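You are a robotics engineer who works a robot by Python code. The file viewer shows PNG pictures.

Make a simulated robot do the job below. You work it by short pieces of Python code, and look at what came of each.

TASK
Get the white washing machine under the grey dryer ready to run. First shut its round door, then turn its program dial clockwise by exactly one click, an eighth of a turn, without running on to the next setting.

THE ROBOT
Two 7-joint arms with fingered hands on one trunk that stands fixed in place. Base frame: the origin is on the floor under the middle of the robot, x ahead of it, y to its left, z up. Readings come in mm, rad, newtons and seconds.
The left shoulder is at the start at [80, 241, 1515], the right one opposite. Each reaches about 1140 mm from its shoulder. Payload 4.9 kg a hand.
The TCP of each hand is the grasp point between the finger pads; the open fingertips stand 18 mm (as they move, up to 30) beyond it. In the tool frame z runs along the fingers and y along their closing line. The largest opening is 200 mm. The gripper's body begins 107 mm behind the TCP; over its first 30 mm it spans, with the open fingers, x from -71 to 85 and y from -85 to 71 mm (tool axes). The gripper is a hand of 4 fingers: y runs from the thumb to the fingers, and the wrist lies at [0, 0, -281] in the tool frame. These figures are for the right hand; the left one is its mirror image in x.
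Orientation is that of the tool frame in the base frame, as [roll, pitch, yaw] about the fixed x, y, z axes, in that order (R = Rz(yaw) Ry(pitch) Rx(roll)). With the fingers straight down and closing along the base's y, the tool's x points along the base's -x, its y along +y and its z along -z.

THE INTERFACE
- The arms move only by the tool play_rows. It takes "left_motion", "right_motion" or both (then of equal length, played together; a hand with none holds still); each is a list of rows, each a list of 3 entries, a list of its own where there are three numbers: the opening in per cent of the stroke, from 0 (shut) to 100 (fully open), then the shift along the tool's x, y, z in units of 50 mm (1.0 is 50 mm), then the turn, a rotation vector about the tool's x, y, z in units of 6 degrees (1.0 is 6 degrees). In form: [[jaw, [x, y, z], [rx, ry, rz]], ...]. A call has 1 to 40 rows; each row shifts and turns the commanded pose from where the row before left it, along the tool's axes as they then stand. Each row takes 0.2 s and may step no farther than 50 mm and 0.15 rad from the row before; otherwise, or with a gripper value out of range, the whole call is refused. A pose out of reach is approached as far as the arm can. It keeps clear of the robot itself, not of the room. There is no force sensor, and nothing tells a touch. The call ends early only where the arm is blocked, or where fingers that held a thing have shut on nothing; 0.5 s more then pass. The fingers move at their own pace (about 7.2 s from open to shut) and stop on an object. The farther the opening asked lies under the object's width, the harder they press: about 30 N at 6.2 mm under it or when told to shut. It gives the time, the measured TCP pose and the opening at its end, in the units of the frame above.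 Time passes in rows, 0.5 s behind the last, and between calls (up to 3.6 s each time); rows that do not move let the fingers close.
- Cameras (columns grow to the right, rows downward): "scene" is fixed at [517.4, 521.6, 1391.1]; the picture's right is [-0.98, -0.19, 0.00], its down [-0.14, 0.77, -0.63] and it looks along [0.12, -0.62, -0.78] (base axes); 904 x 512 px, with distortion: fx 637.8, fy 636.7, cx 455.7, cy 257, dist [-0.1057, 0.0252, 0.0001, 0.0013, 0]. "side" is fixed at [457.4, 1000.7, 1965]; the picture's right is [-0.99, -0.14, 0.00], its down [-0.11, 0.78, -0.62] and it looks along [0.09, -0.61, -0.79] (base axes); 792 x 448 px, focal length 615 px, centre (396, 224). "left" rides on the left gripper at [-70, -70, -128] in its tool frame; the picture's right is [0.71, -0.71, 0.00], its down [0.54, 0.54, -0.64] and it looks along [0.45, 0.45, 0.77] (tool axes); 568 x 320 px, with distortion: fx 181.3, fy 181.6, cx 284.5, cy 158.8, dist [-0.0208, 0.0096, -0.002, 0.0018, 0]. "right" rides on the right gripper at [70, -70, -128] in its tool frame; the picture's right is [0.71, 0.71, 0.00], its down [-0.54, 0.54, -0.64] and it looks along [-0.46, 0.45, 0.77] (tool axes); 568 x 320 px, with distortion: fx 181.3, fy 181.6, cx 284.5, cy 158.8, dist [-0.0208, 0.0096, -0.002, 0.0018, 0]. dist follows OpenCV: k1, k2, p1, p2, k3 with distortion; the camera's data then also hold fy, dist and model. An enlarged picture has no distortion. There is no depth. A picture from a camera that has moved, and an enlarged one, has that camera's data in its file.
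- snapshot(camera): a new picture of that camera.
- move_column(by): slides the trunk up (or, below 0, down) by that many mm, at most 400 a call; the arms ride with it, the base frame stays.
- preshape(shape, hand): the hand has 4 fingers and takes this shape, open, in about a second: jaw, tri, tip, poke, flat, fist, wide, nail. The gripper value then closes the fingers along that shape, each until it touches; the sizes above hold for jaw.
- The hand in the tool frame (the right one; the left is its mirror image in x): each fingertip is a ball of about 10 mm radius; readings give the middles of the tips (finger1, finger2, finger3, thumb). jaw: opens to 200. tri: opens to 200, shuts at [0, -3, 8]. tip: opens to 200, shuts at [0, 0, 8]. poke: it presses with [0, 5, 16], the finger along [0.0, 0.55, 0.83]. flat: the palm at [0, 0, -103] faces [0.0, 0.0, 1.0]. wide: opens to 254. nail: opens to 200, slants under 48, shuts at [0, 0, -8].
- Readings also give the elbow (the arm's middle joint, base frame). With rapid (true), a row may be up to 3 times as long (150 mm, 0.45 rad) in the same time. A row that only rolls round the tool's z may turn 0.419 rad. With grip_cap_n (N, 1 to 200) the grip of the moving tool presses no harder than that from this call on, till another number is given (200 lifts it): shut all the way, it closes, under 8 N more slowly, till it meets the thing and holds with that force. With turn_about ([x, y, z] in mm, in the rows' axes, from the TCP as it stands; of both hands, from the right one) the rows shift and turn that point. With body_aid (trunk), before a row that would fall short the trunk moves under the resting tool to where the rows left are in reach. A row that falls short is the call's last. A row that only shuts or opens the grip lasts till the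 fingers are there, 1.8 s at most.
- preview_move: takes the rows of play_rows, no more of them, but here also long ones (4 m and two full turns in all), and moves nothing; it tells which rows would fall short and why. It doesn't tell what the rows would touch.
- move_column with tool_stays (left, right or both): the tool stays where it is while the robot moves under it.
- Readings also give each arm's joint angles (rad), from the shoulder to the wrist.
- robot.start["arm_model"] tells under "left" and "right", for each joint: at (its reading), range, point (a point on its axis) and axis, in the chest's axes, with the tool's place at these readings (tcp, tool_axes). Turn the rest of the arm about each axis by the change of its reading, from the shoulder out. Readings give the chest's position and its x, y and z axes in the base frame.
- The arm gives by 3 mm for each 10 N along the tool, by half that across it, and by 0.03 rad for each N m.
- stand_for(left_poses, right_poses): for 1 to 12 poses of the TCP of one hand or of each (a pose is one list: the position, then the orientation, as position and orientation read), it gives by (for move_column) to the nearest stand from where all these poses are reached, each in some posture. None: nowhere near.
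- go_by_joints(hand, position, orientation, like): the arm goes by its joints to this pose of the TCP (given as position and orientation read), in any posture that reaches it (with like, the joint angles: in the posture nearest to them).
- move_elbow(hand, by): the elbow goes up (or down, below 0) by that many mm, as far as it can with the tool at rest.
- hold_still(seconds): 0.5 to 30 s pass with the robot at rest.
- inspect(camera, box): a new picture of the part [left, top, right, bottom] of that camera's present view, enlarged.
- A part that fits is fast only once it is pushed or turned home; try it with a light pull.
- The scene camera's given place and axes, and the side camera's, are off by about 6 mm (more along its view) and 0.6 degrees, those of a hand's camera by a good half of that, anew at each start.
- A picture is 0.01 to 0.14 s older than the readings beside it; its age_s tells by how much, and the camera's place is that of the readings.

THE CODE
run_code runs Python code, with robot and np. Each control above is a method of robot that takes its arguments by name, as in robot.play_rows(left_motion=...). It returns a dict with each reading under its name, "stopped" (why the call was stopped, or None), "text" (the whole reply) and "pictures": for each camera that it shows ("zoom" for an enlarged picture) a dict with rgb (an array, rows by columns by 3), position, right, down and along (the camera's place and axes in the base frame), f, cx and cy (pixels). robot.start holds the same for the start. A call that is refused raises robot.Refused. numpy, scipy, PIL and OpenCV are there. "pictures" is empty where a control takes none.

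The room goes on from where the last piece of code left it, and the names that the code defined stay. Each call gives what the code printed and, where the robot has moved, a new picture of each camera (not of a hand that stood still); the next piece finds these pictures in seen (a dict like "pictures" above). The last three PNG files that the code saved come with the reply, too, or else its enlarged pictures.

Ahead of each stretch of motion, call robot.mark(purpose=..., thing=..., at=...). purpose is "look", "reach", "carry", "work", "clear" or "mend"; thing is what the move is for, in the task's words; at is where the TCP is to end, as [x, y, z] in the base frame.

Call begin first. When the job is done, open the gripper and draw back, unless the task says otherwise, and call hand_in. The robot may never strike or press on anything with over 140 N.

Request:
begin()

```text
The code runs in /workdir/runs/start0.
time: 0.0
left_position: [544.6, 220.0, 913.6]
left_orientation: [-3.141, -0.001, 3.141]
left_gripper_width: 200.0
left_shape: jaw
left_fingertips: [[-110.3, -0.3, 7.9], [0.2, 110.2, 7.9], [110.3, -0.3, 7.8], [-0.7, -110.0, 7.8]]
left_joint angles: [-0.044, 0.056, -0.002, 1.92, 0.0, -1.972, 1.614]
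left_elbow: [145.8, 237.8, 1070.9]
right_position: [519.2, -273.6, 921.8]
right_orientation: [-3.141, -0.002, -3.14]
right_gripper_width: 199.7
right_shape: jaw
right_fingertips: [[109.5, -0.3, 7.5], [0.3, 109.6, 7.9], [-109.8, 0.3, 7.9], [-0.6, -109.9, 7.8]]
right_joint angles: [0.079, 0.009, -0.003, 1.998, 0.0, -2.005, -1.646]
right_elbow: [126.4, -245.2, 1067.6]
trunk travel left (down, up): [-533.0, 307.0]
chest position: [4.9, -0.9, 1514.0]
chest axes: [[1.0, 0.0, -0.0029], [0.0, 1.0, 0.0001], [0.0029, -0.0001, 1.0]]
at 0 s; pictures: scene, right, left, side
```

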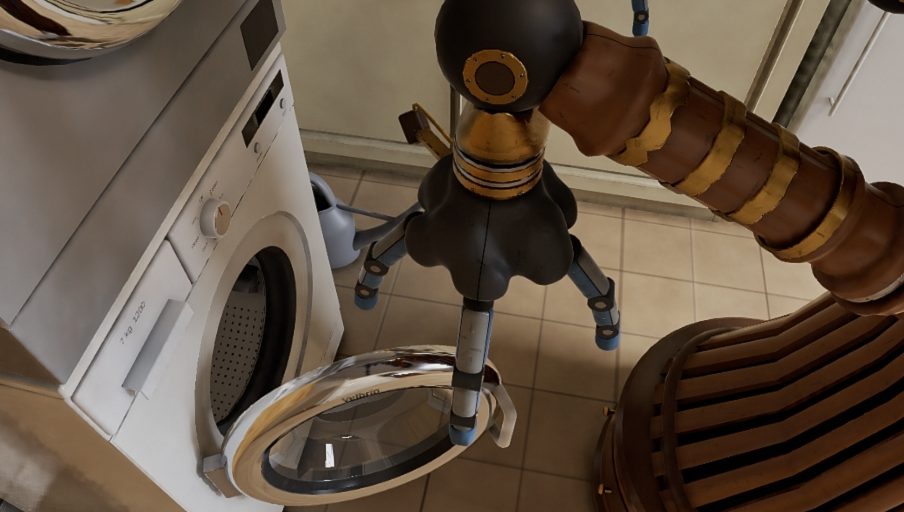

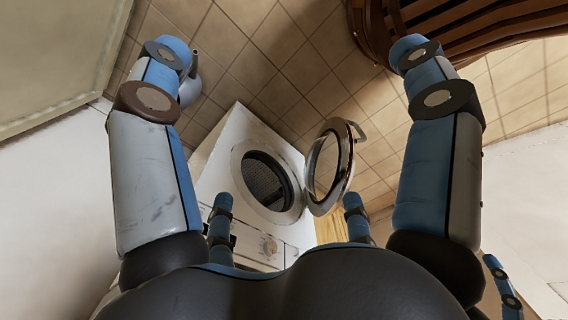

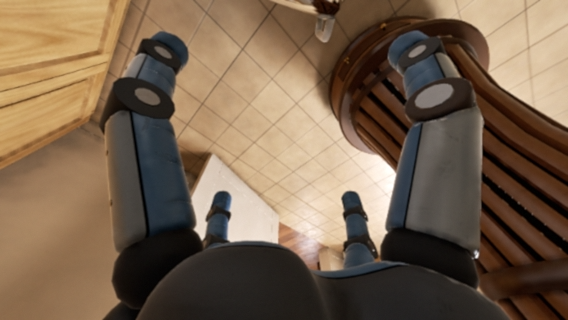

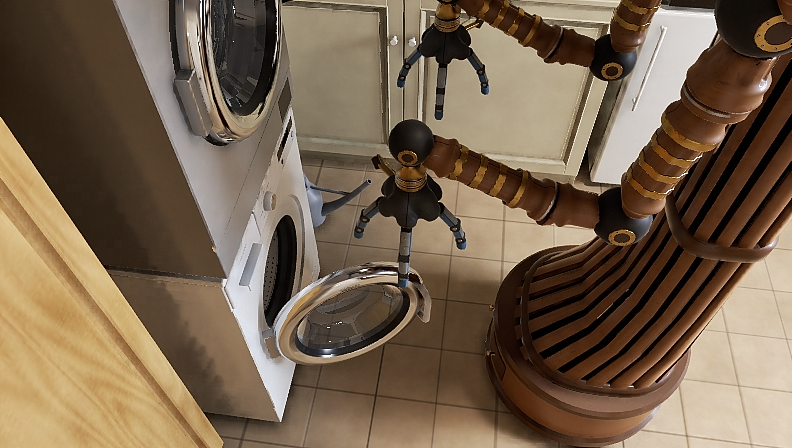

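```python
import json
from PIL import Image
print(robot.start.keys())
for k,v in robot.start['pictures'].items():
    print(k,{a:(b if a!='rgb' else b.shape) for a,b in v.items()})
print(robot.start['arm_model'])
P0=robot.start['pictures']
z1=robot.inspect(camera='scene',box=[150,150,300,280])
z2=robot.inspect(camera='scene',box=[170,320,540,512])
z3=robot.inspect(camera='side',box=[220,160,460,400])
print(z1['text'])
print({a:(b if a!='rgb' else b.shape) for a,b in z1['pictures']['zoom'].items()})
```

```text
dict_keys(['stopped', 'text', 'time', 'left_position', 'left_orientation', 'left_gripper_width', 'left_shape', 'left_fingertips', 'left_joint angles', 'left_elbow', 'right_position', 'right_orientation', 'right_gripper_width', 'right_shape', 'right_fingertips', 'right_joint angles', 'right_elbow', 'trunk travel left (down, up)', 'chest position', 'chest axes', 'pictures', 'arm_model'])
scene {'position': array([ 517.4,  521.6, 1391.1]), 'right': array([-0.9826, -0.1857,  0.    ]), 'down': array([-0.1448,  0.7659, -0.6264]), 'along': array([ 0.1163, -0.6155, -0.7795]), 'f': 637.8, 'cx': 455.7, 'cy': 257.0, 'fy': 636.7, 'dist': array([-1.057e-01,  2.520e-02,  1.000e-04,  1.300e-03,  0.000e+00]), 'model': 'radial', 'age_s': 0.073, 'rgb': (512, 904, 3)}
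right {'position': array([ 449. , -344.9, 1051.4]), 'right': array([-0.7065,  0.7077, -0.    ]), 'down': array([0.5424, 0.5415, 0.6423]), 'along': array([ 0.4545,  0.4538, -0.7664]), 'f': 181.3, 'cx': 284.5, 'cy': 158.8, 'fy': 181.6, 'dist': array([-0.0208,  0.0096, -0.002 ,  0.0018,  0.    ]), 'model': 'radial', 'age_s': 0.026, 'rgb': (320, 568, 3)}
left {'position': array([ 614.9,  150.7, 1038.8]), 'right': array([-0.7076, -0.7066,  0.0011]), 'down': array([-0.54  ,  0.5416,  0.6443]), 'along': array([-0.4559,  0.4553, -0.7648]), 'f': 181.3, 'cx': 284.5, 'cy': 158.8, 'fy': 181.6, 'dist': array([-0.0208,  0.0096, -0.002 ,  0.0018,  0.    ]), 'model': 'radial', 'age_s': 0.023, 'rgb': (320, 568, 3)}
side {'position': array([ 457.4, 1000.7, 1965. ]), 'right': array([-0.9901, -0.1403,  0.    ]), 'down': array([-0.1102,  0.7783, -0.6182]), 'along': array([ 0.0867, -0.6121, -0.7861]), 'f': 615.4, 'cx': 396.0, 'cy': 224.0, 'age_s': 0.056, 'rgb': (448, 792, 3)}
{'left': {'at': [-0.04276, 0.05498, -0.00122, 1.91986, 0.0, -1.97292, 1.61495], 'range': [[-1.8675, 1.8675], [-1.15192, 2.16421], [-2.56563, 2.56563], [0.03491, 2.56563], [-2.86234, 2.86234], [-2.00713, 2.00713], [-3.00197, 3.00197]], 'point': [[75.4, 241.2, 110.6], [75.7, 241.2, 0.3], [83.4, 240.8, -133.6], [142.8, 238.2, -443.7], [280.4, 232.2, -429.5], [537.9, 220.8, -318.4], [538.2, 220.8, -388.4]], 'axis': [[-0.0029, 0.0001, 1.0], [-0.0428, -0.9991, 0.0], [-0.0578, 0.0025, 0.9983], [-0.0441, -0.999, -0.0001], [-0.9175, 0.0405, -0.3957], [-0.044, -0.999, -0.0001], [-0.0047, 0.0001, 1.0]], 'slides': [False, False, False, False, False, False, False], 'tcp': [539.2, 220.8, -599.1], 'tool_axes': [[-1.0, -0.0001, -0.0047], [-0.0001, 1.0, -0.0001], [0.0047, -0.0001, -1.0]]}, 'right': {'at': [0.07854, 0.00942, -0.00279, 1.99805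, 0.00017, -2.00573, -1.64654], 'range': [[-1.8675, 1.8675], [-1.15192, 2.16421], [-2.56563, 2.56563], [0.03491, 2.56563], [-2.86234, 2.86234], [-2.00713, 2.00713], [-3.00197, 3.00197]], 'point': [[75.4, -240.7, 110.7], [75.7, -240.7, 0.4], [77.3, -240.8, -133.8], [122.5, -244.3, -446.3], [259.2, -254.6, -427.5], [512.5, -273.9, -308.0], [512.8, -273.9, -378.0]], 'axis': [[0.0029, -0.0001, -1.0], [-0.0784, -0.9969, -0.0001], [0.0123, -0.0009, -0.9999], [-0.0757, -0.9971, 0.0], [0.9023, -0.0685, 0.4256], [-0.0757, -0.9971, -0.0001], [0.0047, -0.0002, -1.0]], 'slides': [False, False, False, False, False, False, False], 'tcp': [513.8, -273.9, -588.7], 'tool_axes': [[-1.0, 0.0, -0.0047], [0.0, 1.0, -0.0002], [0.0047, -0.0002, -1.0]]}}
3.83 times; it has an f, cx and cy of its own
{'position': array([ 517.4,  521.6, 1391.1]), 'right': array([-0.9826, -0.1857,  0.    ]), 'down': array([-0.1448,  0.7659, -0.6264]), 'along': array([ 0.1163, -0.6155, -0.7795]), 'f': 2442.2, 'cx': 1355.0, 'cy': 422.4, 'age_s': 0.073, 'rgb': (513, 904, 3)}
at 0 s; pictures: 002_zoom.png, 003_zoom.png, 004_zoom.png
```

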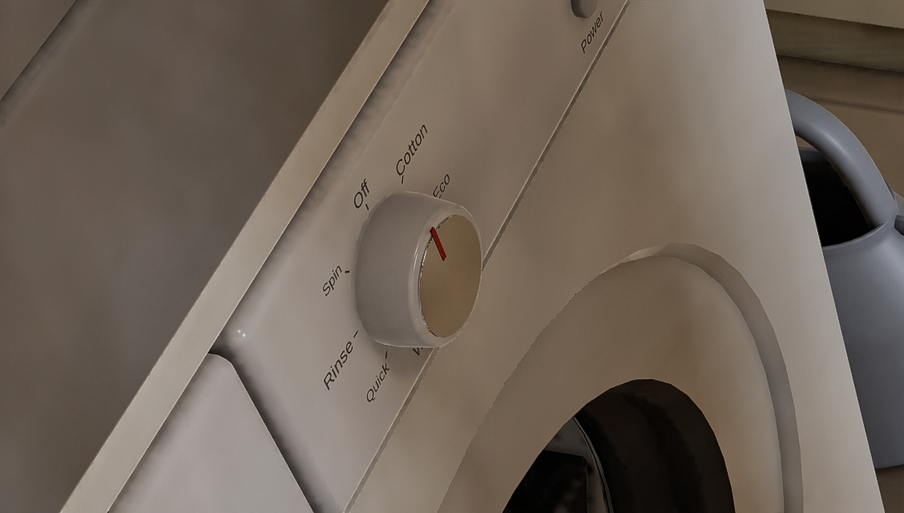

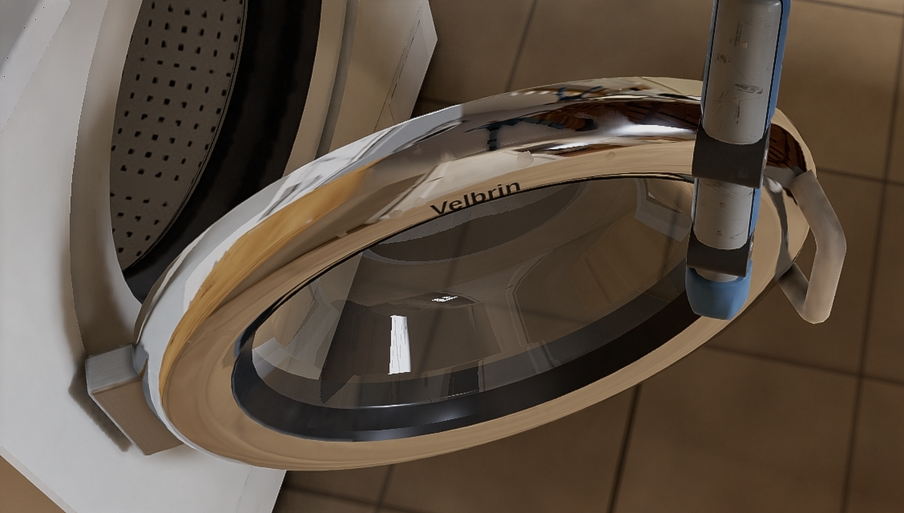

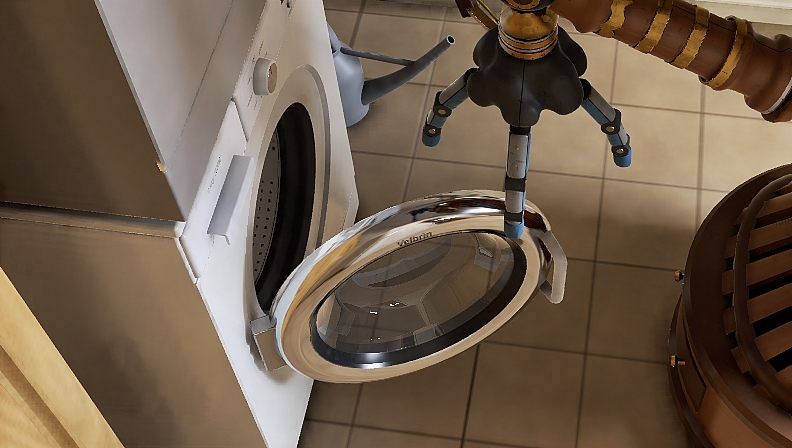

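```python
z4=robot.inspect(camera='right',box=[190,95,400,275])
z5=robot.inspect(camera='side',box=[230,160,330,240])
z6=robot.inspect(camera='right',box=[230,215,310,275])
Z={i:z['pictures']['zoom'] for i,z in enumerate([z1,z2,z3,z4,z5,z6],1)}
for i in Z: print(i,{a:(b if a!='rgb' else b.shape) for a,b in Z[i].items() if a in('f','cx','cy','rgb')})
```

```text
1 {'f': 2442.2, 'cx': 1355.0, 'cy': 422.4, 'rgb': (513, 904, 3)}
2 {'f': 1504.8, 'cx': 701.8, 'cy': -131.8, 'rgb': (513, 904, 3)}
3 {'f': 1148.8, 'cx': 500.5, 'cy': 119.5, 'rgb': (448, 792, 3)}
4 {'f': 317.8, 'cx': 266.0, 'cy': 112.2, 'rgb': (319, 568, 3)}
5 {'f': 3446.4, 'cx': 1045.6, 'cy': 358.4, 'rgb': (448, 792, 3)}
6 {'f': 944.5, 'cx': 361.3, 'cy': -293.4, 'rgb': (319, 568, 3)}
at 0 s; pictures: 005_zoom.png, 006_zoom.png, 007_zoom.png
```

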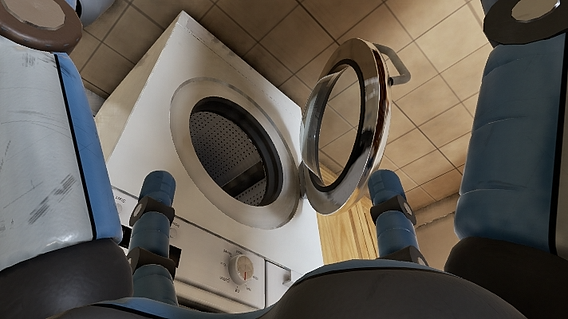

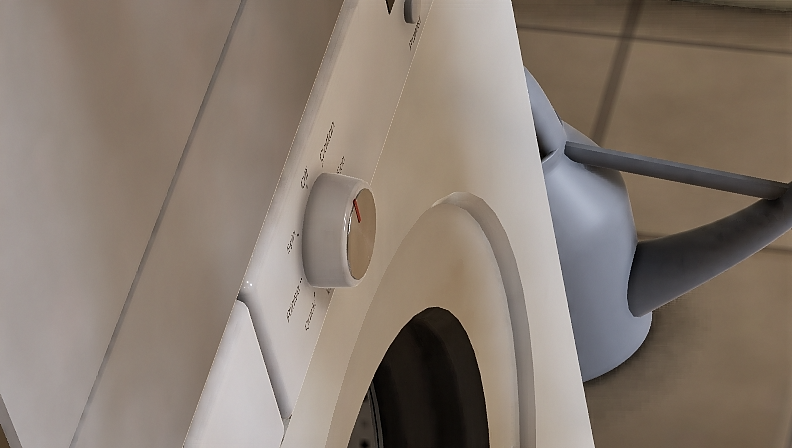

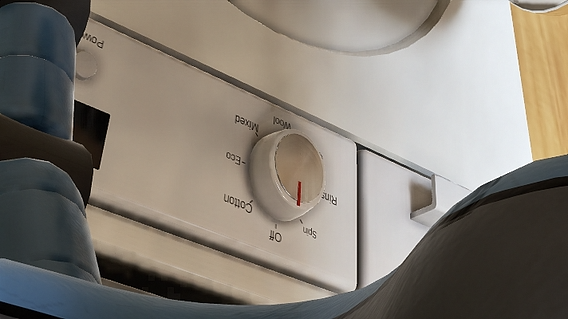

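```python
import cv2
from scipy.spatial.transform import Rotation as Rot
from scipy.optimize import least_squares
np.set_printoptions(precision=3,suppress=True,linewidth=160)
def ray(c,uv):
    if 'dist' in c:
        K=np.array([[c['f'],0,c['cx']],[0,c['fy'],c['cy']],[0,0,1]])
        x,y=cv2.undistortPoints(np.array([[uv]],float),K,np.array(c['dist']))[0,0]
    else:
        x=(uv[0]-c['cx'])/c['f'];y=(uv[1]-c['cy'])/c['f']
    d=x*c['right']+y*c['down']+c['along']
    return np.array(c['position'],float),d/np.linalg.norm(d)
def proj(c,p):
    p=np.atleast_2d(p)-c['position']
    q=np.stack([p@c['right'],p@c['down'],p@c['along']],1)
    if 'dist' in c:
        K=np.array([[c['f'],0,c['cx']],[0,c['fy'],c['cy']],[0,0,1]])
        return cv2.projectPoints(q,np.zeros(3),np.zeros(3),K,np.array(c['dist']))[0][:,0]
    return np.stack([q[:,0]/q[:,2]*c['f']+c['cx'],q[:,1]/q[:,2]*c['f']+c['cy']],1)
def tri(*obs):
    A=np.zeros((3,3));b=np.zeros(3);rs=[]
    for c,uv in obs:
        o,d=ray(c,uv);M=np.eye(3)-np.outer(d,d);A+=M;b+=M@o;rs.append((o,M))
    p=np.linalg.solve(A,b)
    return p,[round(float(np.linalg.norm(M@(p-o))),1) for o,M in rs]
def onplane(c,uv,p0,n):
    o,d=ray(c,uv);n=np.array(n,float);return o+d*((np.array(p0)-o)@n)/(d@n)
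print('dial face ctr',tri((Z[1],(450,276)),(Z[5],(362,234)),(Z[6],(299,169))))
print('red inner',tri((Z[1],(444,260)),(Z[5],(360,222)),(Z[6],(299.5,182))))
print('red outer',tri((Z[1],(433,229)),(Z[5],(355,200)),(Z[6],(298.5,205))))
print('Spin tick',tri((Z[1],(347,271)),(Z[5],(298,235)),(Z[6],(302,222))))
print('cotton tick',tri((Z[1],(402,180)),(Z[5],(323,165)),(Z[6],(251,202))))
print('Off txt',tri((Z[1],(362,193)),(Z[5],(305,178)),(Z[6],(275,237))))
print('power txt',tri((Z[1],(592,33)),(Z[5],(414,34)),(Z[6],(91,40))))
print('bottom right corner',tri((Z[2],(437,38)),(Z[3],(358,200)),(Z[4],(182,11))))
print('hinge top back',tri((Z[2],(87,357)),(Z[3],(251,320))))
print('hinge top back2',tri((Z[2],(90,393)),(Z[3],(253,335))))
print('hinge bot',tri((Z[2],(145,455)),(Z[3],(268,371))))
print('Velbrin V',tri((Z[2],(436,210)),(Z[3],(400,244))))
print('Velbrin n',tri((Z[2],(516,187)),(Z[3],(429,235))))
print('handle bottom outer',tri((Z[2],(818,322)),(Z[3],(557,302)),(Z[4],(408,77))))
```

```text
dial face ctr (array([904.042,  50.605, 788.337]), [10.4, 6.1, 4.6])
red inner (array([903.464,  50.827, 796.546]), [10.4, 5.7, 4.9])
red outer (array([903.226,  50.353, 810.647]), [10.4, 5.4, 5.3])
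Spin tick (array([923.467,  71.714, 808.878]), [10.8, 5.7, 5.3])
cotton tick (array([923.77 ,  30.252, 808.71 ]), [10.5, 5.7, 5.1])
Off txt (array([923.564,  50.768, 823.195]), [10.6, 5.6, 5.2])
power txt (array([ 923.286, -100.698,  756.427]), [10.8, 5.1, 5.9])
bottom right corner (array([ 931.389, -248.387,   58.611]), [13.9, 11.1, 3.0])
hinge top back (array([922.554, 272.707, 523.2  ]), [11.4, 11.4])
hinge top back2 (array([918.719, 287.54 , 507.254]), [11.6, 11.6])
hinge bot (array([916.996, 287.79 , 395.135]), [13.0, 13.0])
Velbrin V (array([714.783, 199.453, 650.451]), [10.0, 10.0])
Velbrin n (array([682.914, 164.529, 623.34 ]), [9.3, 9.3])
handle bottom outer (array([503.542, 150.313, 464.996]), [14.3, 14.3, 1.5])
at 0 s; pictures: none, as the robot has not moved
```

```python
from PIL import ImageDraw
S=robot.start
def pose(r,h): return np.array(r[h+'_position'],float),Rot.from_euler('xyz',r[h+'_orientation']).as_matrix()
def tips(r,h):
    p,R=pose(r,h);return p+np.array(r[h+'_fingertips'])@R.T
TL=tips(S,'left');TR=tips(S,'right')
print(TL,TR)
def draw(c,pts,name,rad=None,sc=1,lines=[]):
    im=Image.fromarray(c['rgb']).convert('RGB')
    im=im.resize((im.width*sc,im.height*sc),Image.LANCZOS);d=ImageDraw.Draw(im)
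    for p in pts:
        z=(np.array(p)-c['position'])@c['along']
        if z<=0: continue
        u,v=(proj(c,p)[0]+0.5)*sc;r=2 if rad is None else rad/z*c['f']*sc
        d.ellipse([u-r,v-r,u+r,v+r],outline=(255,0,0))
    for L in lines:
        uv=(proj(c,np.array(L))+0.5)*sc;d.line([tuple(x) for x in uv],fill=(0,255,0))
    im.save(name)
Z[7]=robot.inspect(camera='scene',box=[340,260,640,460])['pictures']['zoom']
Z[8]=robot.inspect(camera='side',box=[330,60,520,300])['pictures']['zoom']
draw(Z[7],list(TL),'a.png',10);draw(Z[8],list(TL)+list(TR),'b.png',10,2);draw(P0['right'],list(TR)+list(TL),'c.png',10,2)
```

```text
[[654.892 219.63  905.59 ]
 [544.457 330.195 905.635]
 [434.292 219.761 905.91 ]
 [545.227 109.995 905.864]] [[ 409.686 -274.079  914.519]
 [ 518.71  -164.005  913.836]
 [ 628.983 -273.13   913.68 ]
 [ 519.96  -383.504  914.064]]
at 0 s; pictures: a.png, b.png, c.png
```

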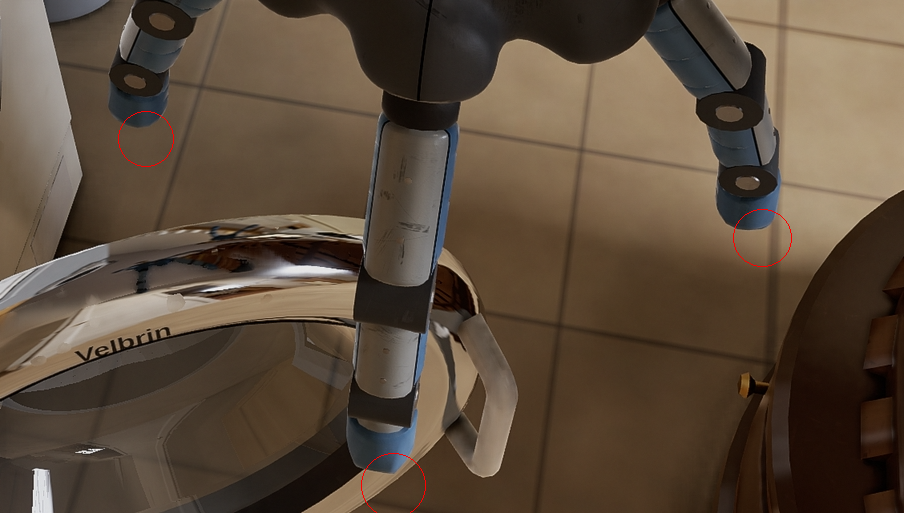

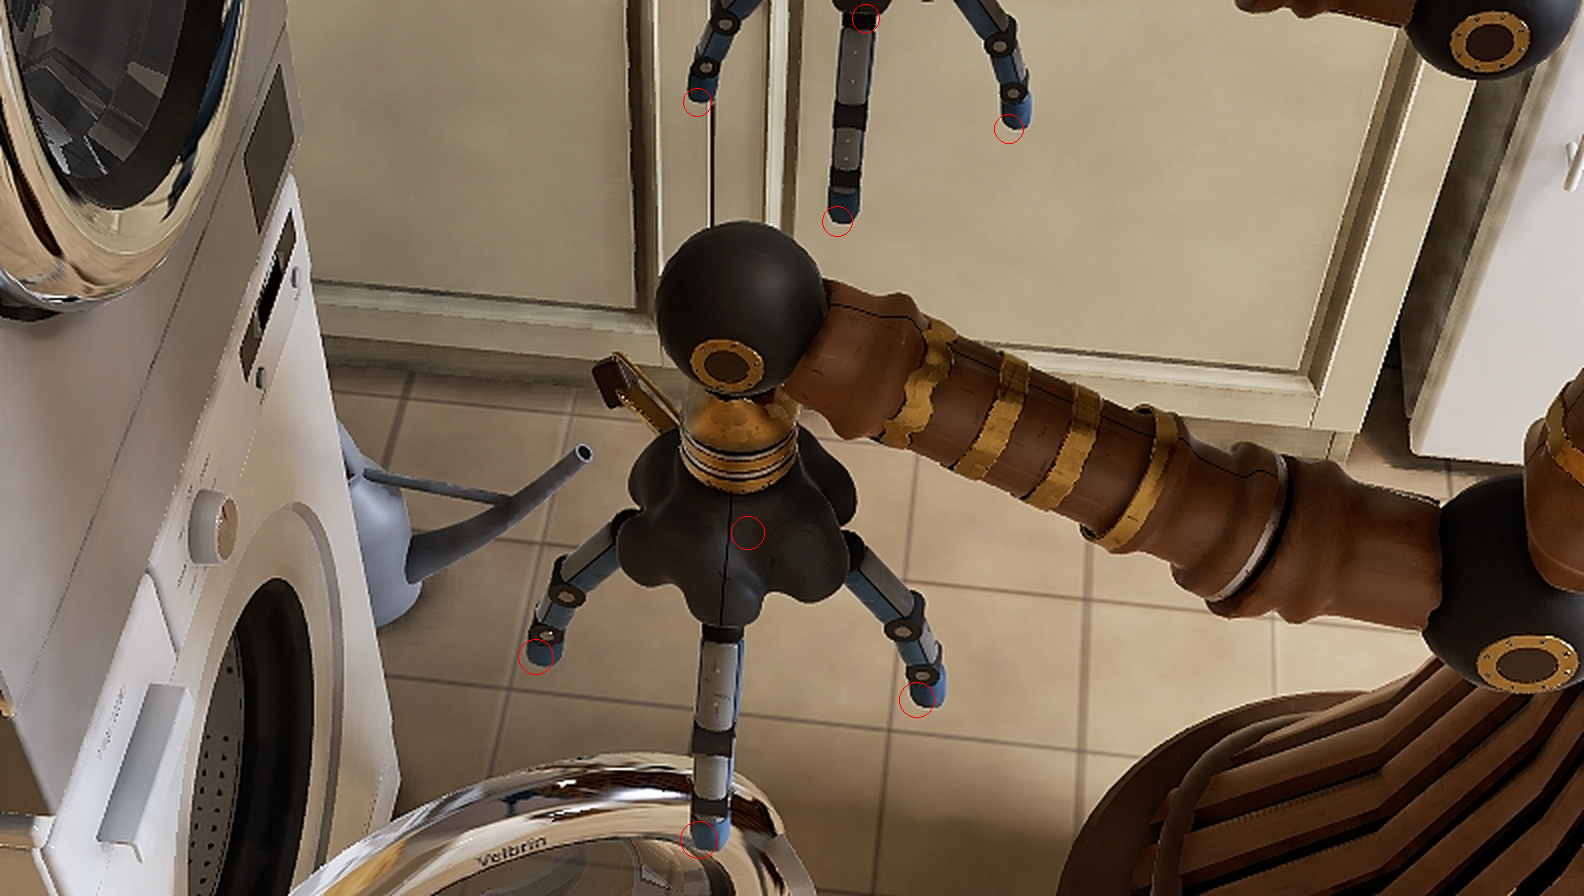

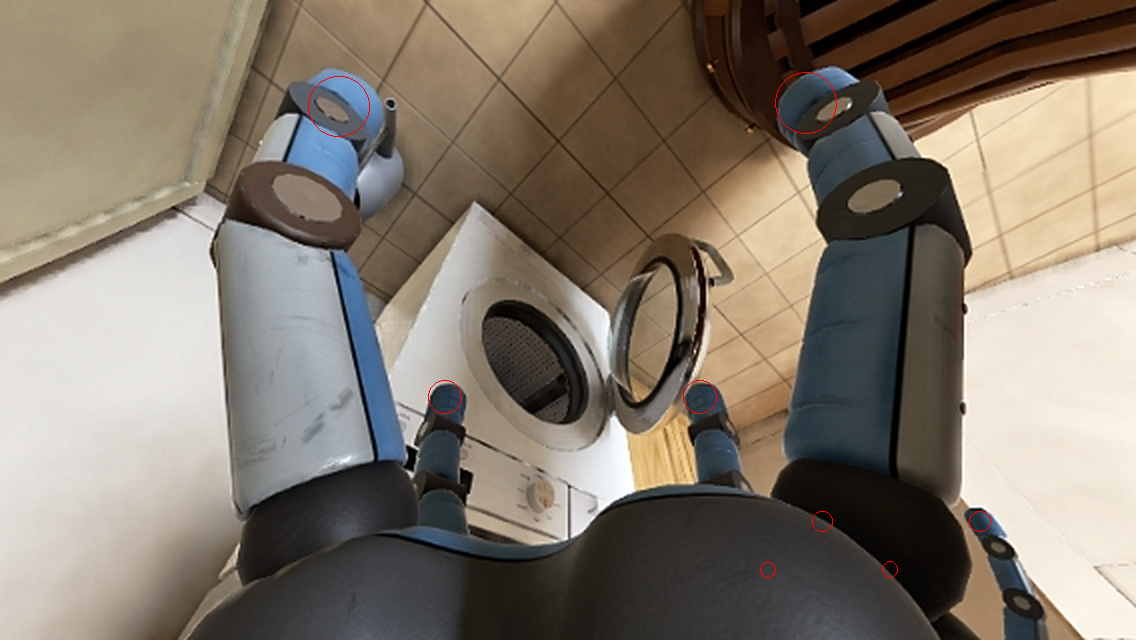

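```python
camof={1:'scene',2:'scene',3:'side',4:'right',5:'side',6:'right',7:'scene',8:'side'}
Z['sc']=P0['scene'];Z['si']=P0['side'];Z['r']=P0['right'];Z['l']=P0['left']
camof.update(sc='scene',si='side',r='right',l='left')
known=[(7,(138,98),TL[0]),(7,(381,440),TL[1]),(7,(747,200),TL[2]),
(8,(544/2,650/2),TL[0]),(8,(709/2,833/2),TL[1]),(8,(927/2,690/2),TL[2]),
(8,(1016/2,114/2),TR[0]),(8,(843/2,207/2),TR[1]),(8,(702/2,88/2),TR[2]),
('r',(447/2-.5,400/2-.5),TR[2]),('r',(702/2-.5,400/2-.5),TR[1]),('r',(981/2-.5,520/2-.5),TL[2])]
corr={'dial':[(1,(450,276)),(5,(362,234)),(6,(299,169))],
'redin':[(1,(444,260)),(5,(360,222)),(6,(299.5,182))],
'redout':[(1,(433,229)),(5,(355,200)),(6,(298.5,205))],
'spin':[(1,(347,271)),(5,(298,235)),(6,(302,222))],
'cotton':[(1,(402,180)),(5,(323,165)),(6,(251,202))],
'power':[(1,(592,33)),(5,(414,34)),(6,(91,40))],
'corner':[(2,(437,38)),(3,(358,200)),(4,(182,11))],
'h1':[(2,(87,357)),(3,(251,320))],'h2':[(2,(90,393)),(3,(253,335))],'h3':[(2,(145,455)),(3,(268,371))],
'V':[(2,(436,210)),(3,(400,244))],
'handle':[(2,(818,322)),(3,(557,302)),(4,(408,77))],
'spout':[(3,(451,40.5)),('r',(391/2-.5,103/2-.5))],
'bolt1':[('sc',(606,411)),(3,(677,276)),('r',(709/2-.5,68/2-.5)),('l',(346,60))],
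'bolt2':[('sc',(601,489)),(3,(672,361)),('r',(749/2-.5,130/2-.5)),('l',(332,104))],
}
names=['scene','side','right','left']
def adj(c,x):
    c=dict(c);R=Rot.from_rotvec(x[3:]).as_matrix()
    B=np.stack([c['right'],c['down'],c['along']],1)
    c['position']=c['position']+B@x[:3];B=B@R
    c['right'],c['down'],c['along']=B.T
    return c
keys=[k for k in corr if not k.startswith('bolt')]
def res(x):
    r=[];X={n:x[6*i:6*i+6] for i,n in enumerate(names)}
    for n in names:
        s=1 if n in('scene','side') else .55
        r+=list(X[n][:3]/(np.array([4,4,7])*s))+list(X[n][3:]/(0.007*s))
    for i,uv,p in known:
        c=adj(Z[i],X[camof[i]]);z=np.linalg.norm(p-c['position'])
        r+=list((proj(c,p)[0]-uv)/np.hypot(1,1.5*c['f']/z))
    for j,k in enumerate(keys):
        p=x[24+3*j:27+3*j]
        for i,uv in corr[k]:
            r+=list((proj(adj(Z[i],X[camof[i]]),p)[0]-uv)/(3 if k in('handle','corner','h2','V') else 1.2))
    return np.array(r)
x0=np.concatenate([np.zeros(24)]+[tri(*[(Z[i],uv) for i,uv in corr[k]])[0] for k in keys])
s=least_squares(res,x0,x_scale='jac',loss='soft_l1');x=s.x
X={n:x[6*i:6*i+6] for i,n in enumerate(names)}
print(s.cost,X)
cov=np.linalg.inv(s.jac.T@s.jac)
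for j,k in enumerate(keys):print(k,x[24+3*j:27+3*j],np.sqrt(np.diag(cov))[24+3*j:27+3*j])
print(res(x).round(1))
C={i:adj(Z[i],X[camof[i]]) for i in Z}
for k in('bolt1','bolt2'):print(tri(*[(C[i],uv) for i,uv in corr[k]]))
```

```text
8.161925380832841 {'scene': array([ 0.713,  7.475, -3.602, -0.01 ,  0.005, -0.007]), 'side': array([ 0.411, -0.972,  7.254, -0.004, -0.005,  0.009]), 'right': array([-0.886, -1.029, -0.269,  0.   ,  0.001,  0.002]), 'left': array([ 0.,  0., -0., -0.,  0.,  0.])}
dial [906.795  55.449 780.256] [1.491 1.492 1.827]
redin [906.265  55.617 788.549] [1.471 1.471 1.786]
redout [906.054  54.977 802.794] [1.454 1.465 1.754]
spin [926.411  76.313 801.153] [1.533 1.507 1.83 ]
cotton [926.69   34.632 800.614] [1.533 1.513 1.804]
power [926.655 -97.373 746.47 ] [1.704 1.628 1.996]
corner [ 936.931 -245.68    31.077] [ 6.282  8.538 15.966]
h1 [923.447 280.988 514.613] [4.219 3.817 9.618]
h2 [918.695 296.841 501.106] [ 8.162  6.045 18.565]
h3 [915.671 299.149 393.315] [ 4.667  4.437 12.288]
V [713.944 210.12  648.652] [ 7.059 12.113 26.407]
handle [503.882 155.85  457.408] [2.33  3.75  7.702]
spout [ 777.892 -498.397  261.291] [3.643 6.248 9.143]
[ 0.2  1.9 -0.5 -1.5  0.7 -0.9  0.1 -0.2  1.  -0.6 -0.7  1.2 -0.4 -0.5 -0.1  0.1  0.1  0.5  0.   0.  -0.  -0.   0.   0.  -0.2  0.3 -0.3 -0.   0.1 -0.   0.1
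 -0.2  0.3 -0.3  0.4 -0.2 -0.1 -0.   0.3  0.4 -0.1  0.7 -0.2 -0.2 -0.2 -0.6 -0.2  0.8  0.  -0.1 -0.3 -0.2  0.6 -0.4  0.1 -0.3 -0.3  0.2  0.3 -0.1  0.  -0.1
  0.1  0.3 -0.3  0.2  0.   0.3  0.2 -0.1 -0.5  0.3  0.   0.  -0.2 -0.2  0.2 -0.2 -0.3  0.   0.5  0.1 -0.2  0.1  0.  -0.3 -0.1  0.6  0.2 -0.1 -0.  -0.   0.
  0.  -0.  -0.   0.   0.   0.1  0.1 -0.3 -0.3  0.1  0.1 -0.2 -0.1  0.1  0.4 -0.3 -1.7 -0.1 -0.2 -0.1 -0.1  0.2 -0.1]
(array([309.552, -26.925, 198.403]), [31.6, 26.7, 68.5, 117.1])
(array([295.915, 134.91 , 248.99 ]), [28.8, 15.9, 91.4, 120.4])
at 0 s; pictures: none, as the robot has not moved
```

```python
ex=[1,0,0]
def circ(pts):
    pts=np.array(pts);f=lambda a:np.hypot(pts[:,1]-a[0],pts[:,2]-a[1])-a[2]
    s=least_squares(f,[pts[:,1].mean(),pts[:,2].mean(),100]);return s.x,s.fun
# bezel outer / inner from right camera
for X0 in (926,918):
  print(circ([onplane(C[4],uv,[X0,0,0],ex) for uv in [(170,110),(180,86),(205,77),(240,90),(275,121),(295,160),(299,200),(290,220),(268,229),(230,217),(196,188),(176,150)]]))
  print(circ([onplane(C[4],uv,[X0,0,0],ex) for uv in [(189,122),(196,103),(215,96),(245,108),(272,140),(283,178),(277,198),(257,206),(225,193),(200,163)]]))
  print(circ([onplane(C[3],uv,[X0,0,0],ex) for uv in [(296,102),(308,112),(315,145),(315,190),(306,245),(280,117),(266,155),(256,215),(254,270),(259,302)]]))
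# door inner ring (front face) circle fit in 3D
def fitcirc3(obs,x0):
    def f(a):
        c=a[:3];n=np.array([np.cos(a[3]),np.sin(a[3]),0]);r=[]
        t=np.linspace(0,2*np.pi,1440);e1=np.array([-n[1],n[0],0])
        P=c+a[4]*(np.outer(np.cos(t),e1)+np.outer(np.sin(t),[0,0,1]))
        for i,uvs in obs:
            U=proj(C[i],P)
            for uv in uvs:
                k=np.argmin(np.linalg.norm(U[:-1]-uv,axis=1));d=U[k+1]-U[k];d/=np.linalg.norm(d);e=uv-U[k]
                r.append(d[0]*e[1]-d[1]*e[0])
        return np.array(r)
    s=least_squares(f,x0,x_scale=[1,1,1,.005,1],diff_step=1e-4);return s.x,s.fun
print(fitcirc3([(2,[(232,380),(243,335),(300,279),(400,229),(500,198),(600,178),(680,177),(250,420),(340,442),(450,428),(560,387),(650,330)]),
 (3,[(309,330),(319,303),(360,268),(420,241),(480,229),(520,246),(527,266),(512,298),(465,337),(400,364),(355,369),(320,355)])],[720,210,470,1.9,170]))
Z[9]=robot.inspect(camera='right',box=[290,105,380,225])['pictures']['zoom'];camof[9]='right'
Z[10]=robot.inspect(camera='side',box=[255,255,440,370])['pictures']['zoom'];camof[10]='side'
Z[11]=robot.inspect(camera='left',box=[250,0,370,60])['pictures']['zoom'];camof[11]='left'
C={i:adj(Z[i],X[camof[i]]) for i in Z}
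```

```text
(array([ 47.224, 453.888, 227.772]), array([-0.306, -0.667, -1.944, -4.827,  7.631,  0.914, -2.605, -1.502, -2.232, -0.786,  5.062,  1.261]))
(array([ 36.233, 467.14 , 163.638]), array([-1.022, -0.927, -0.992,  2.374, -0.076, -0.908, -0.39 , -0.912,  2.023,  0.832]))
(array([ 77.35 , 497.625, 160.941]), array([-0.192, -0.621,  0.028,  2.327, -3.118,  1.841,  0.359, -3.977, -0.044,  3.399]))
(array([ 40.626, 463.9  , 223.952]), array([-0.3  , -0.656, -1.911, -4.746,  7.503,  0.898, -2.561, -1.477, -2.194, -0.773,  4.977,  1.24 ]))
(array([ 29.819, 476.93 , 160.894]), array([-1.005, -0.912, -0.976,  2.335, -0.075, -0.893, -0.384, -0.897,  1.989,  0.818]))
(array([ 93.035, 522.607, 158.191]), array([-0.189, -0.611,  0.028,  2.287, -3.065,  1.81 ,  0.352, -3.909, -0.044,  3.341]))
(array([707.326, 185.65 , 443.588,   2.109, 168.54 ]), array([ -3.059,   3.699,   4.6  ,  -1.301,  -5.714,  -3.876,   0.342,   0.573,   2.11 ,   1.989,  -2.732, -10.552,  -0.623,   1.637,  -0.118,  -1.325,   2.649,
         4.091,   5.696,   4.024,   2.385,   1.643,   1.035,  -2.6  ]))
at 0 s; pictures: 010_zoom.png, 011_zoom.png, 012_zoom.png
```

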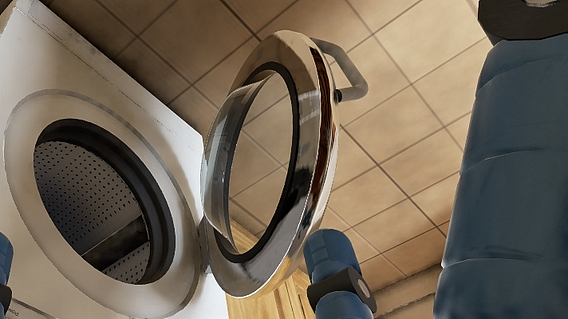

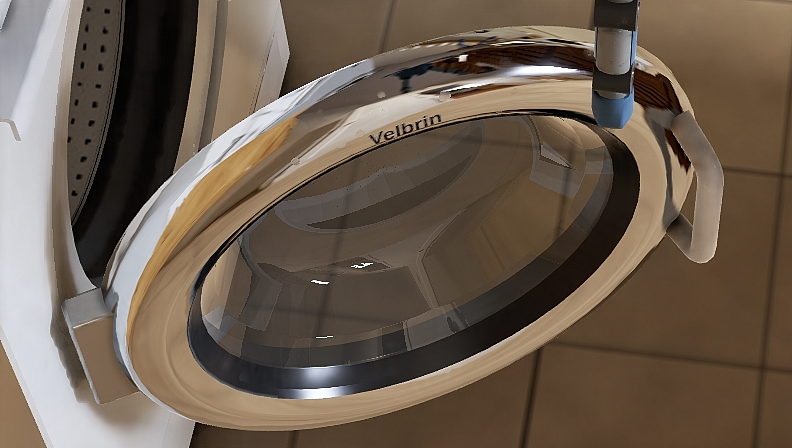

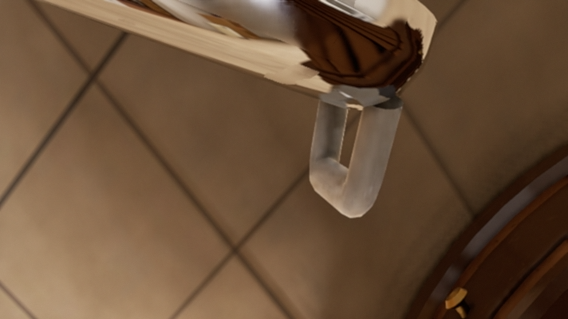

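```python
def grid(c,name,box=None,sc=2,step=50):
    im=Image.fromarray(c['rgb']).convert('RGB')
    if box is None: box=[0,0,im.width,im.height]
    im=im.crop(box);im=im.resize((im.width*sc,im.height*sc),Image.LANCZOS);d=ImageDraw.Draw(im)
    for u in range(-(-box[0]//step)*step,box[2],step):
        d.text(((u-box[0]+.5)*sc+2,0),str(u),fill=(0,255,255))
        for v in range(-(-box[1]//step)*step,box[3],step):
            a,b=(u-box[0]+.5)*sc,(v-box[1]+.5)*sc
            d.line([a-3,b,a+3,b],fill=(0,255,255));d.line([a,b-3,a,b+3],fill=(0,255,255))
            d.text((0,b),str(v),fill=(0,255,255))
    im.save(name)
grid(Z[10],'a.png');grid(Z[2],'b.png');grid(Z[9],'c.png',[150,0,420,319],4,25)
```

```text
at 0 s; pictures: a.png, b.png, c.png
```

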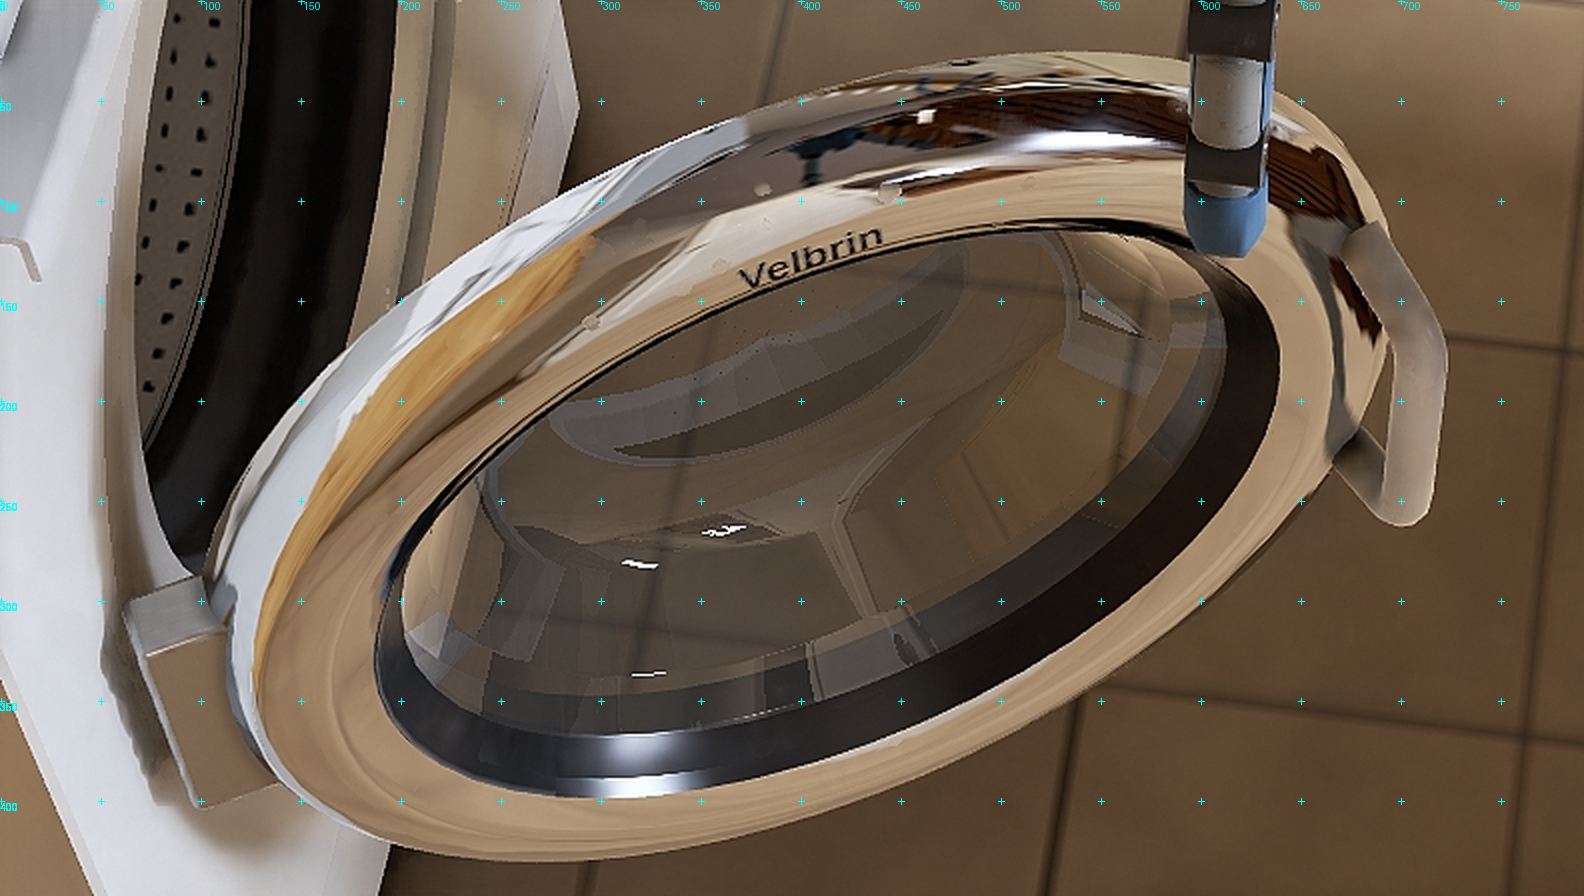

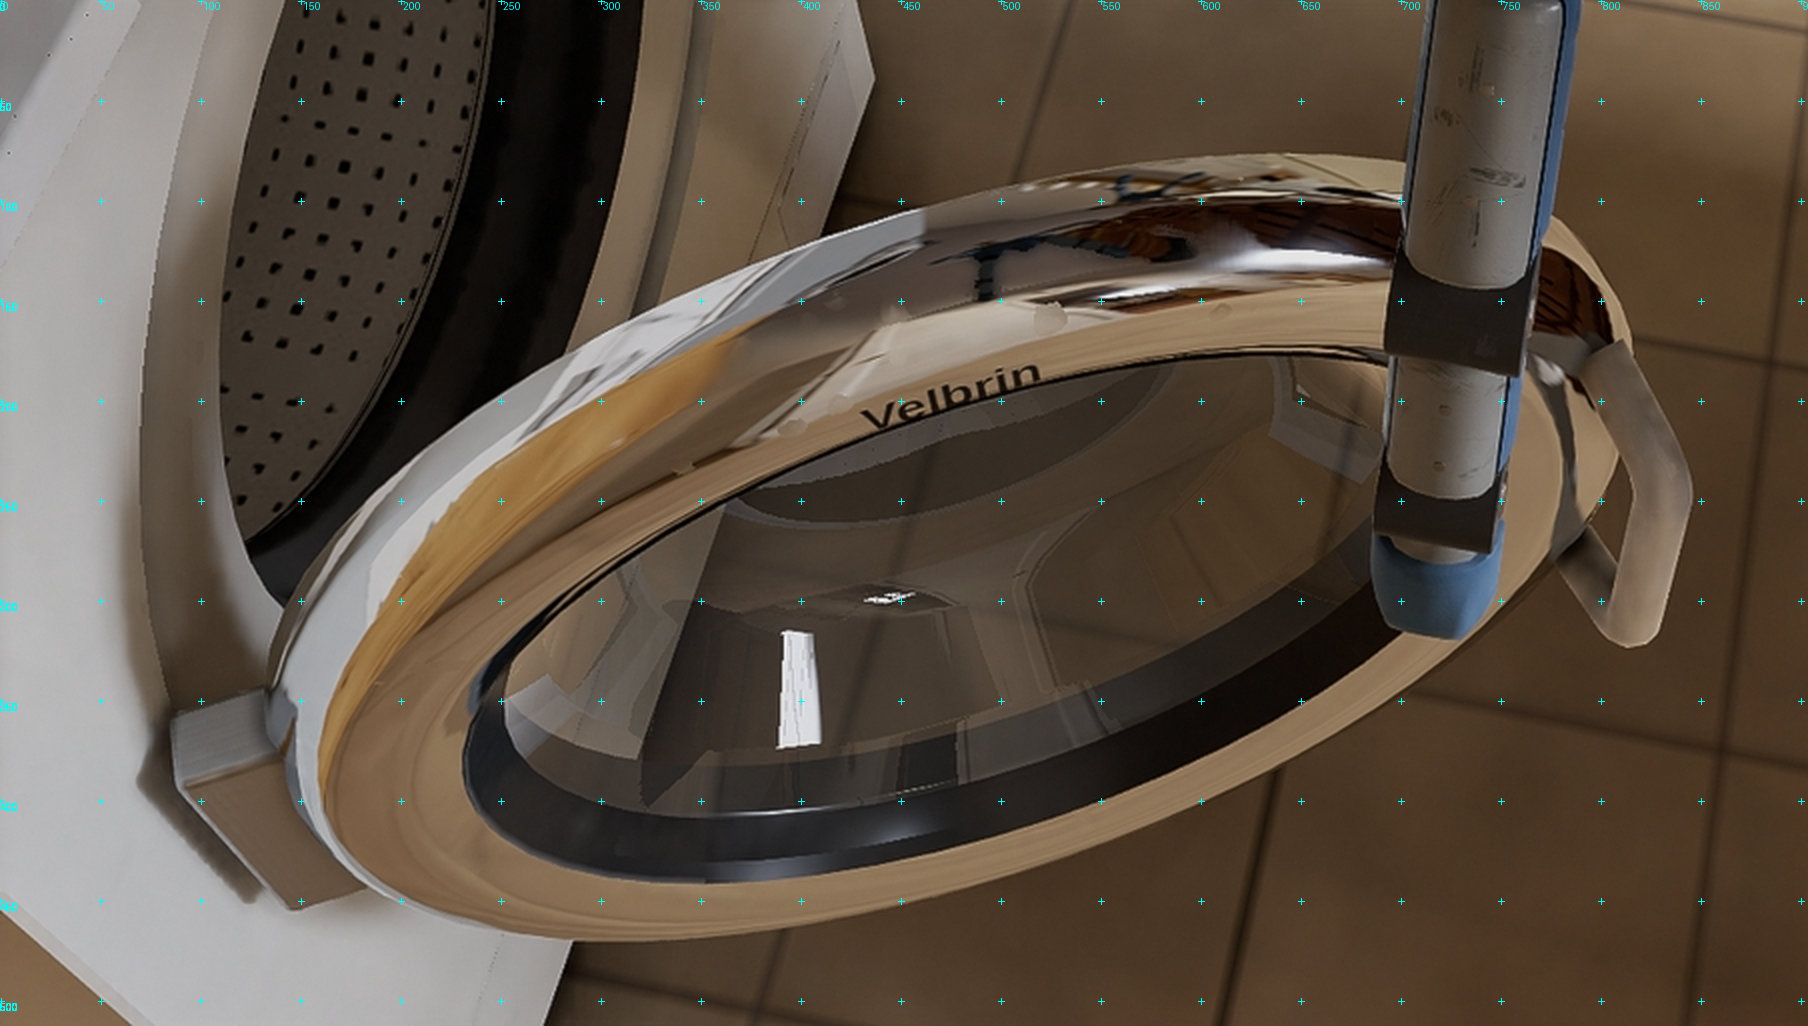

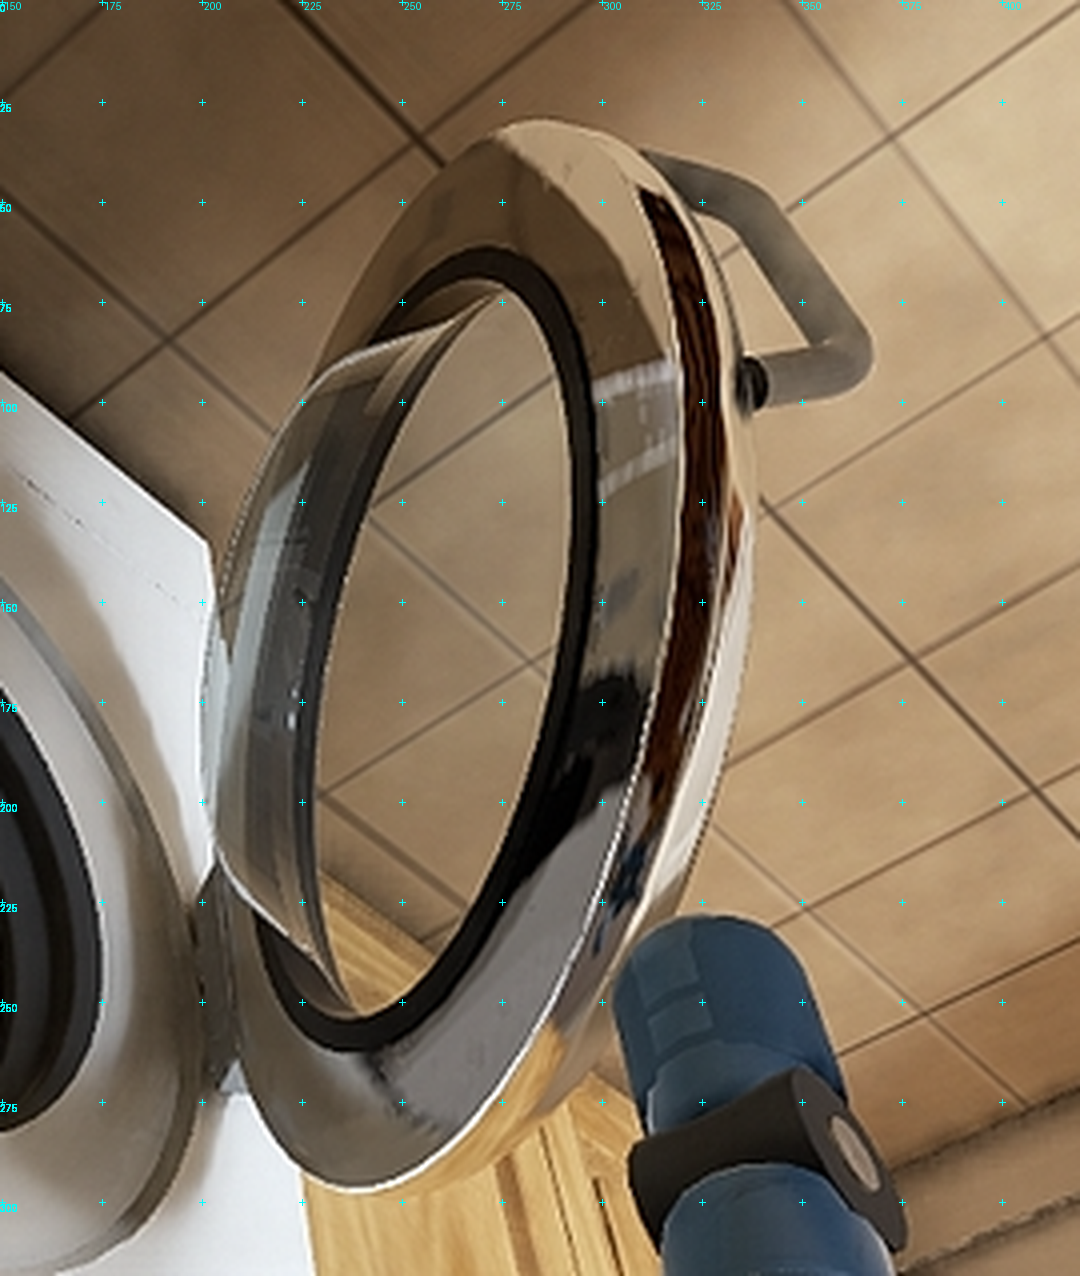

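```python
h2=lambda L:[(u/2-.5,v/2-.5) for u,v in L]
h4=lambda L:[(u/4-.5+150,v/4-.5) for u,v in L]
def curve_res(c,P,uvs):
    U=proj(c,P);r=[]
    for uv in uvs:
        k=np.argmin(np.linalg.norm(U[:-1]-uv,axis=1));d=U[k+1]-U[k];d/=np.linalg.norm(d);e=uv-U[k]
        r.append(d[0]*e[1]-d[1]*e[0])
    return r
tt=np.linspace(0,2*np.pi,1440)
def ring(c,yaw,r,off=0):
    n=np.array([np.cos(yaw),np.sin(yaw),0]);e1=np.array([-n[1],n[0],0])
    return np.array(c)+off*n+r*(np.outer(np.cos(tt),e1)+np.outer(np.sin(tt),[0,0,1]))
fi=[(10,h2([(376,660),(420,742),(500,782),(620,798),(760,780),(900,738),(1060,655),(1200,526),(1280,370),(1240,282),(1100,220),(900,243),(700,316),(500,430),(410,545)])),
    (2,h2([(463,770),(520,848),(700,883),(900,860),(1100,798),(1300,702),(1300,347),(1100,368),(740,497),(560,600)]))]
bo=[(9,h4([(440,172),(370,265),(560,172),(630,260),(680,400),(675,560),(640,760),(580,950),(470,1120),(360,1190),(280,1150)])),
    (10,h2([(240,475),(400,305),(600,178),(800,92),(1050,51)])),(2,h2([(300,578),(500,402),(700,285),(900,213),(1100,168),(1300,153)]))]
bi=[(9,h4([(490,247),(560,300),(598,480),(575,700),(500,910),(350,1052),(280,995),(400,300)]))]
def f(a):
    r=[]
    for obs,rad,off in((fi,a[4],a[5]),(bo,a[6],0),(bi,a[7],0)):
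        for i,uvs in obs: r+=curve_res(C[i],ring(a[:3],a[3],rad,off),uvs)
    return np.array(r)
s=least_squares(f,[720,160,450,2.1,168,30,228,165],x_scale=[1,1,1,.005,1,1,1,1],diff_step=1e-4)
print(s.x,s.fun.round(1));D=s.x
print('handle top corner',tri((C[9],h4([(845,355)])[0]),(C[10],h2([(1420,355)])[0]),(C[2],h2([(1662,485)])[0]),(C[11],(357,198))))
print('handle bot corner',tri((C[9],h4([(742,205)])[0]),(C[10],h2([(1405,500)])[0]),(C[2],h2([(1632,618)])[0]),(C[11],(324,172))))
print('handle top foot',tri((C[9],h4([(755,383)])[0]),(C[10],h2([(1362,240)])[0]),(C[2],h2([(1605,362)])[0]),(C[11],(382,103))))
for uvs in ([(128,605),(172,718)],[(145,655),(184,787)],[(203,808),(293,910)],[(200,576),(263,689)]):
    a,b=h2(uvs);print(tri((C[10],a),(C[2],b)),onplane(C[10],a,[0,0,505],[0,0,1]),onplane(C[10],a,[0,0,395],[0,0,1]))
```

```text
[719.124 158.076 450.132   2.094 170.086  34.984 218.017 169.909] [-1.9 -3.4 -2.   1.2  2.6  4.2  4.  -0.9  0.4 -1.9  3.1  0.4 -0.8  5.2  0.1 -0.6 -0.3  0.2  0.3 -1.3 -1.4  1.5 -0.6 -3.9  2.  -2.3 -1.3  7.4  4.7 -1.9 -1.5
 -1.3 -2.  -0.  -0.6 -0.7  2.2 -1.6 -2.   1.   0.5  4.  -3.3  0.2 -0.3 -0.3  0.2 -1.7 -0.2 -0.3 -0.2  0.9  2.3  0.4 -2.2]
handle top corner (array([502.44 , 119.837, 498.276]), [1.4, 0.7, 2.1, 3.2])
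handle bot corner (array([505.086, 119.561, 390.979]), [2.3, 0.6, 1.3, 3.6])
handle top foot (array([527.381,  90.08 , 519.354]), [0.9, 0.8, 0.6, 1.1])
(array([925.359, 281.142, 509.682]), [0.9, 0.9]) [926.106 279.477 505.   ] [961.519 225.345 395.   ]
(array([914.275, 298.702, 508.71 ]), [0.1, 0.1]) [915.376 296.972 505.   ] [949.977 244.163 395.   ]
(array([914.292, 299.183, 394.335]), [0.6, 0.6]) [881.517 348.727 505.   ] [913.558 299.83  395.   ]
(array([903.89 , 267.07 , 508.388]), [0.2, 0.2]) [904.725 265.539 505.   ] [938.521 210.353 395.   ]
at 0 s; pictures: none, as the robot has not moved
```

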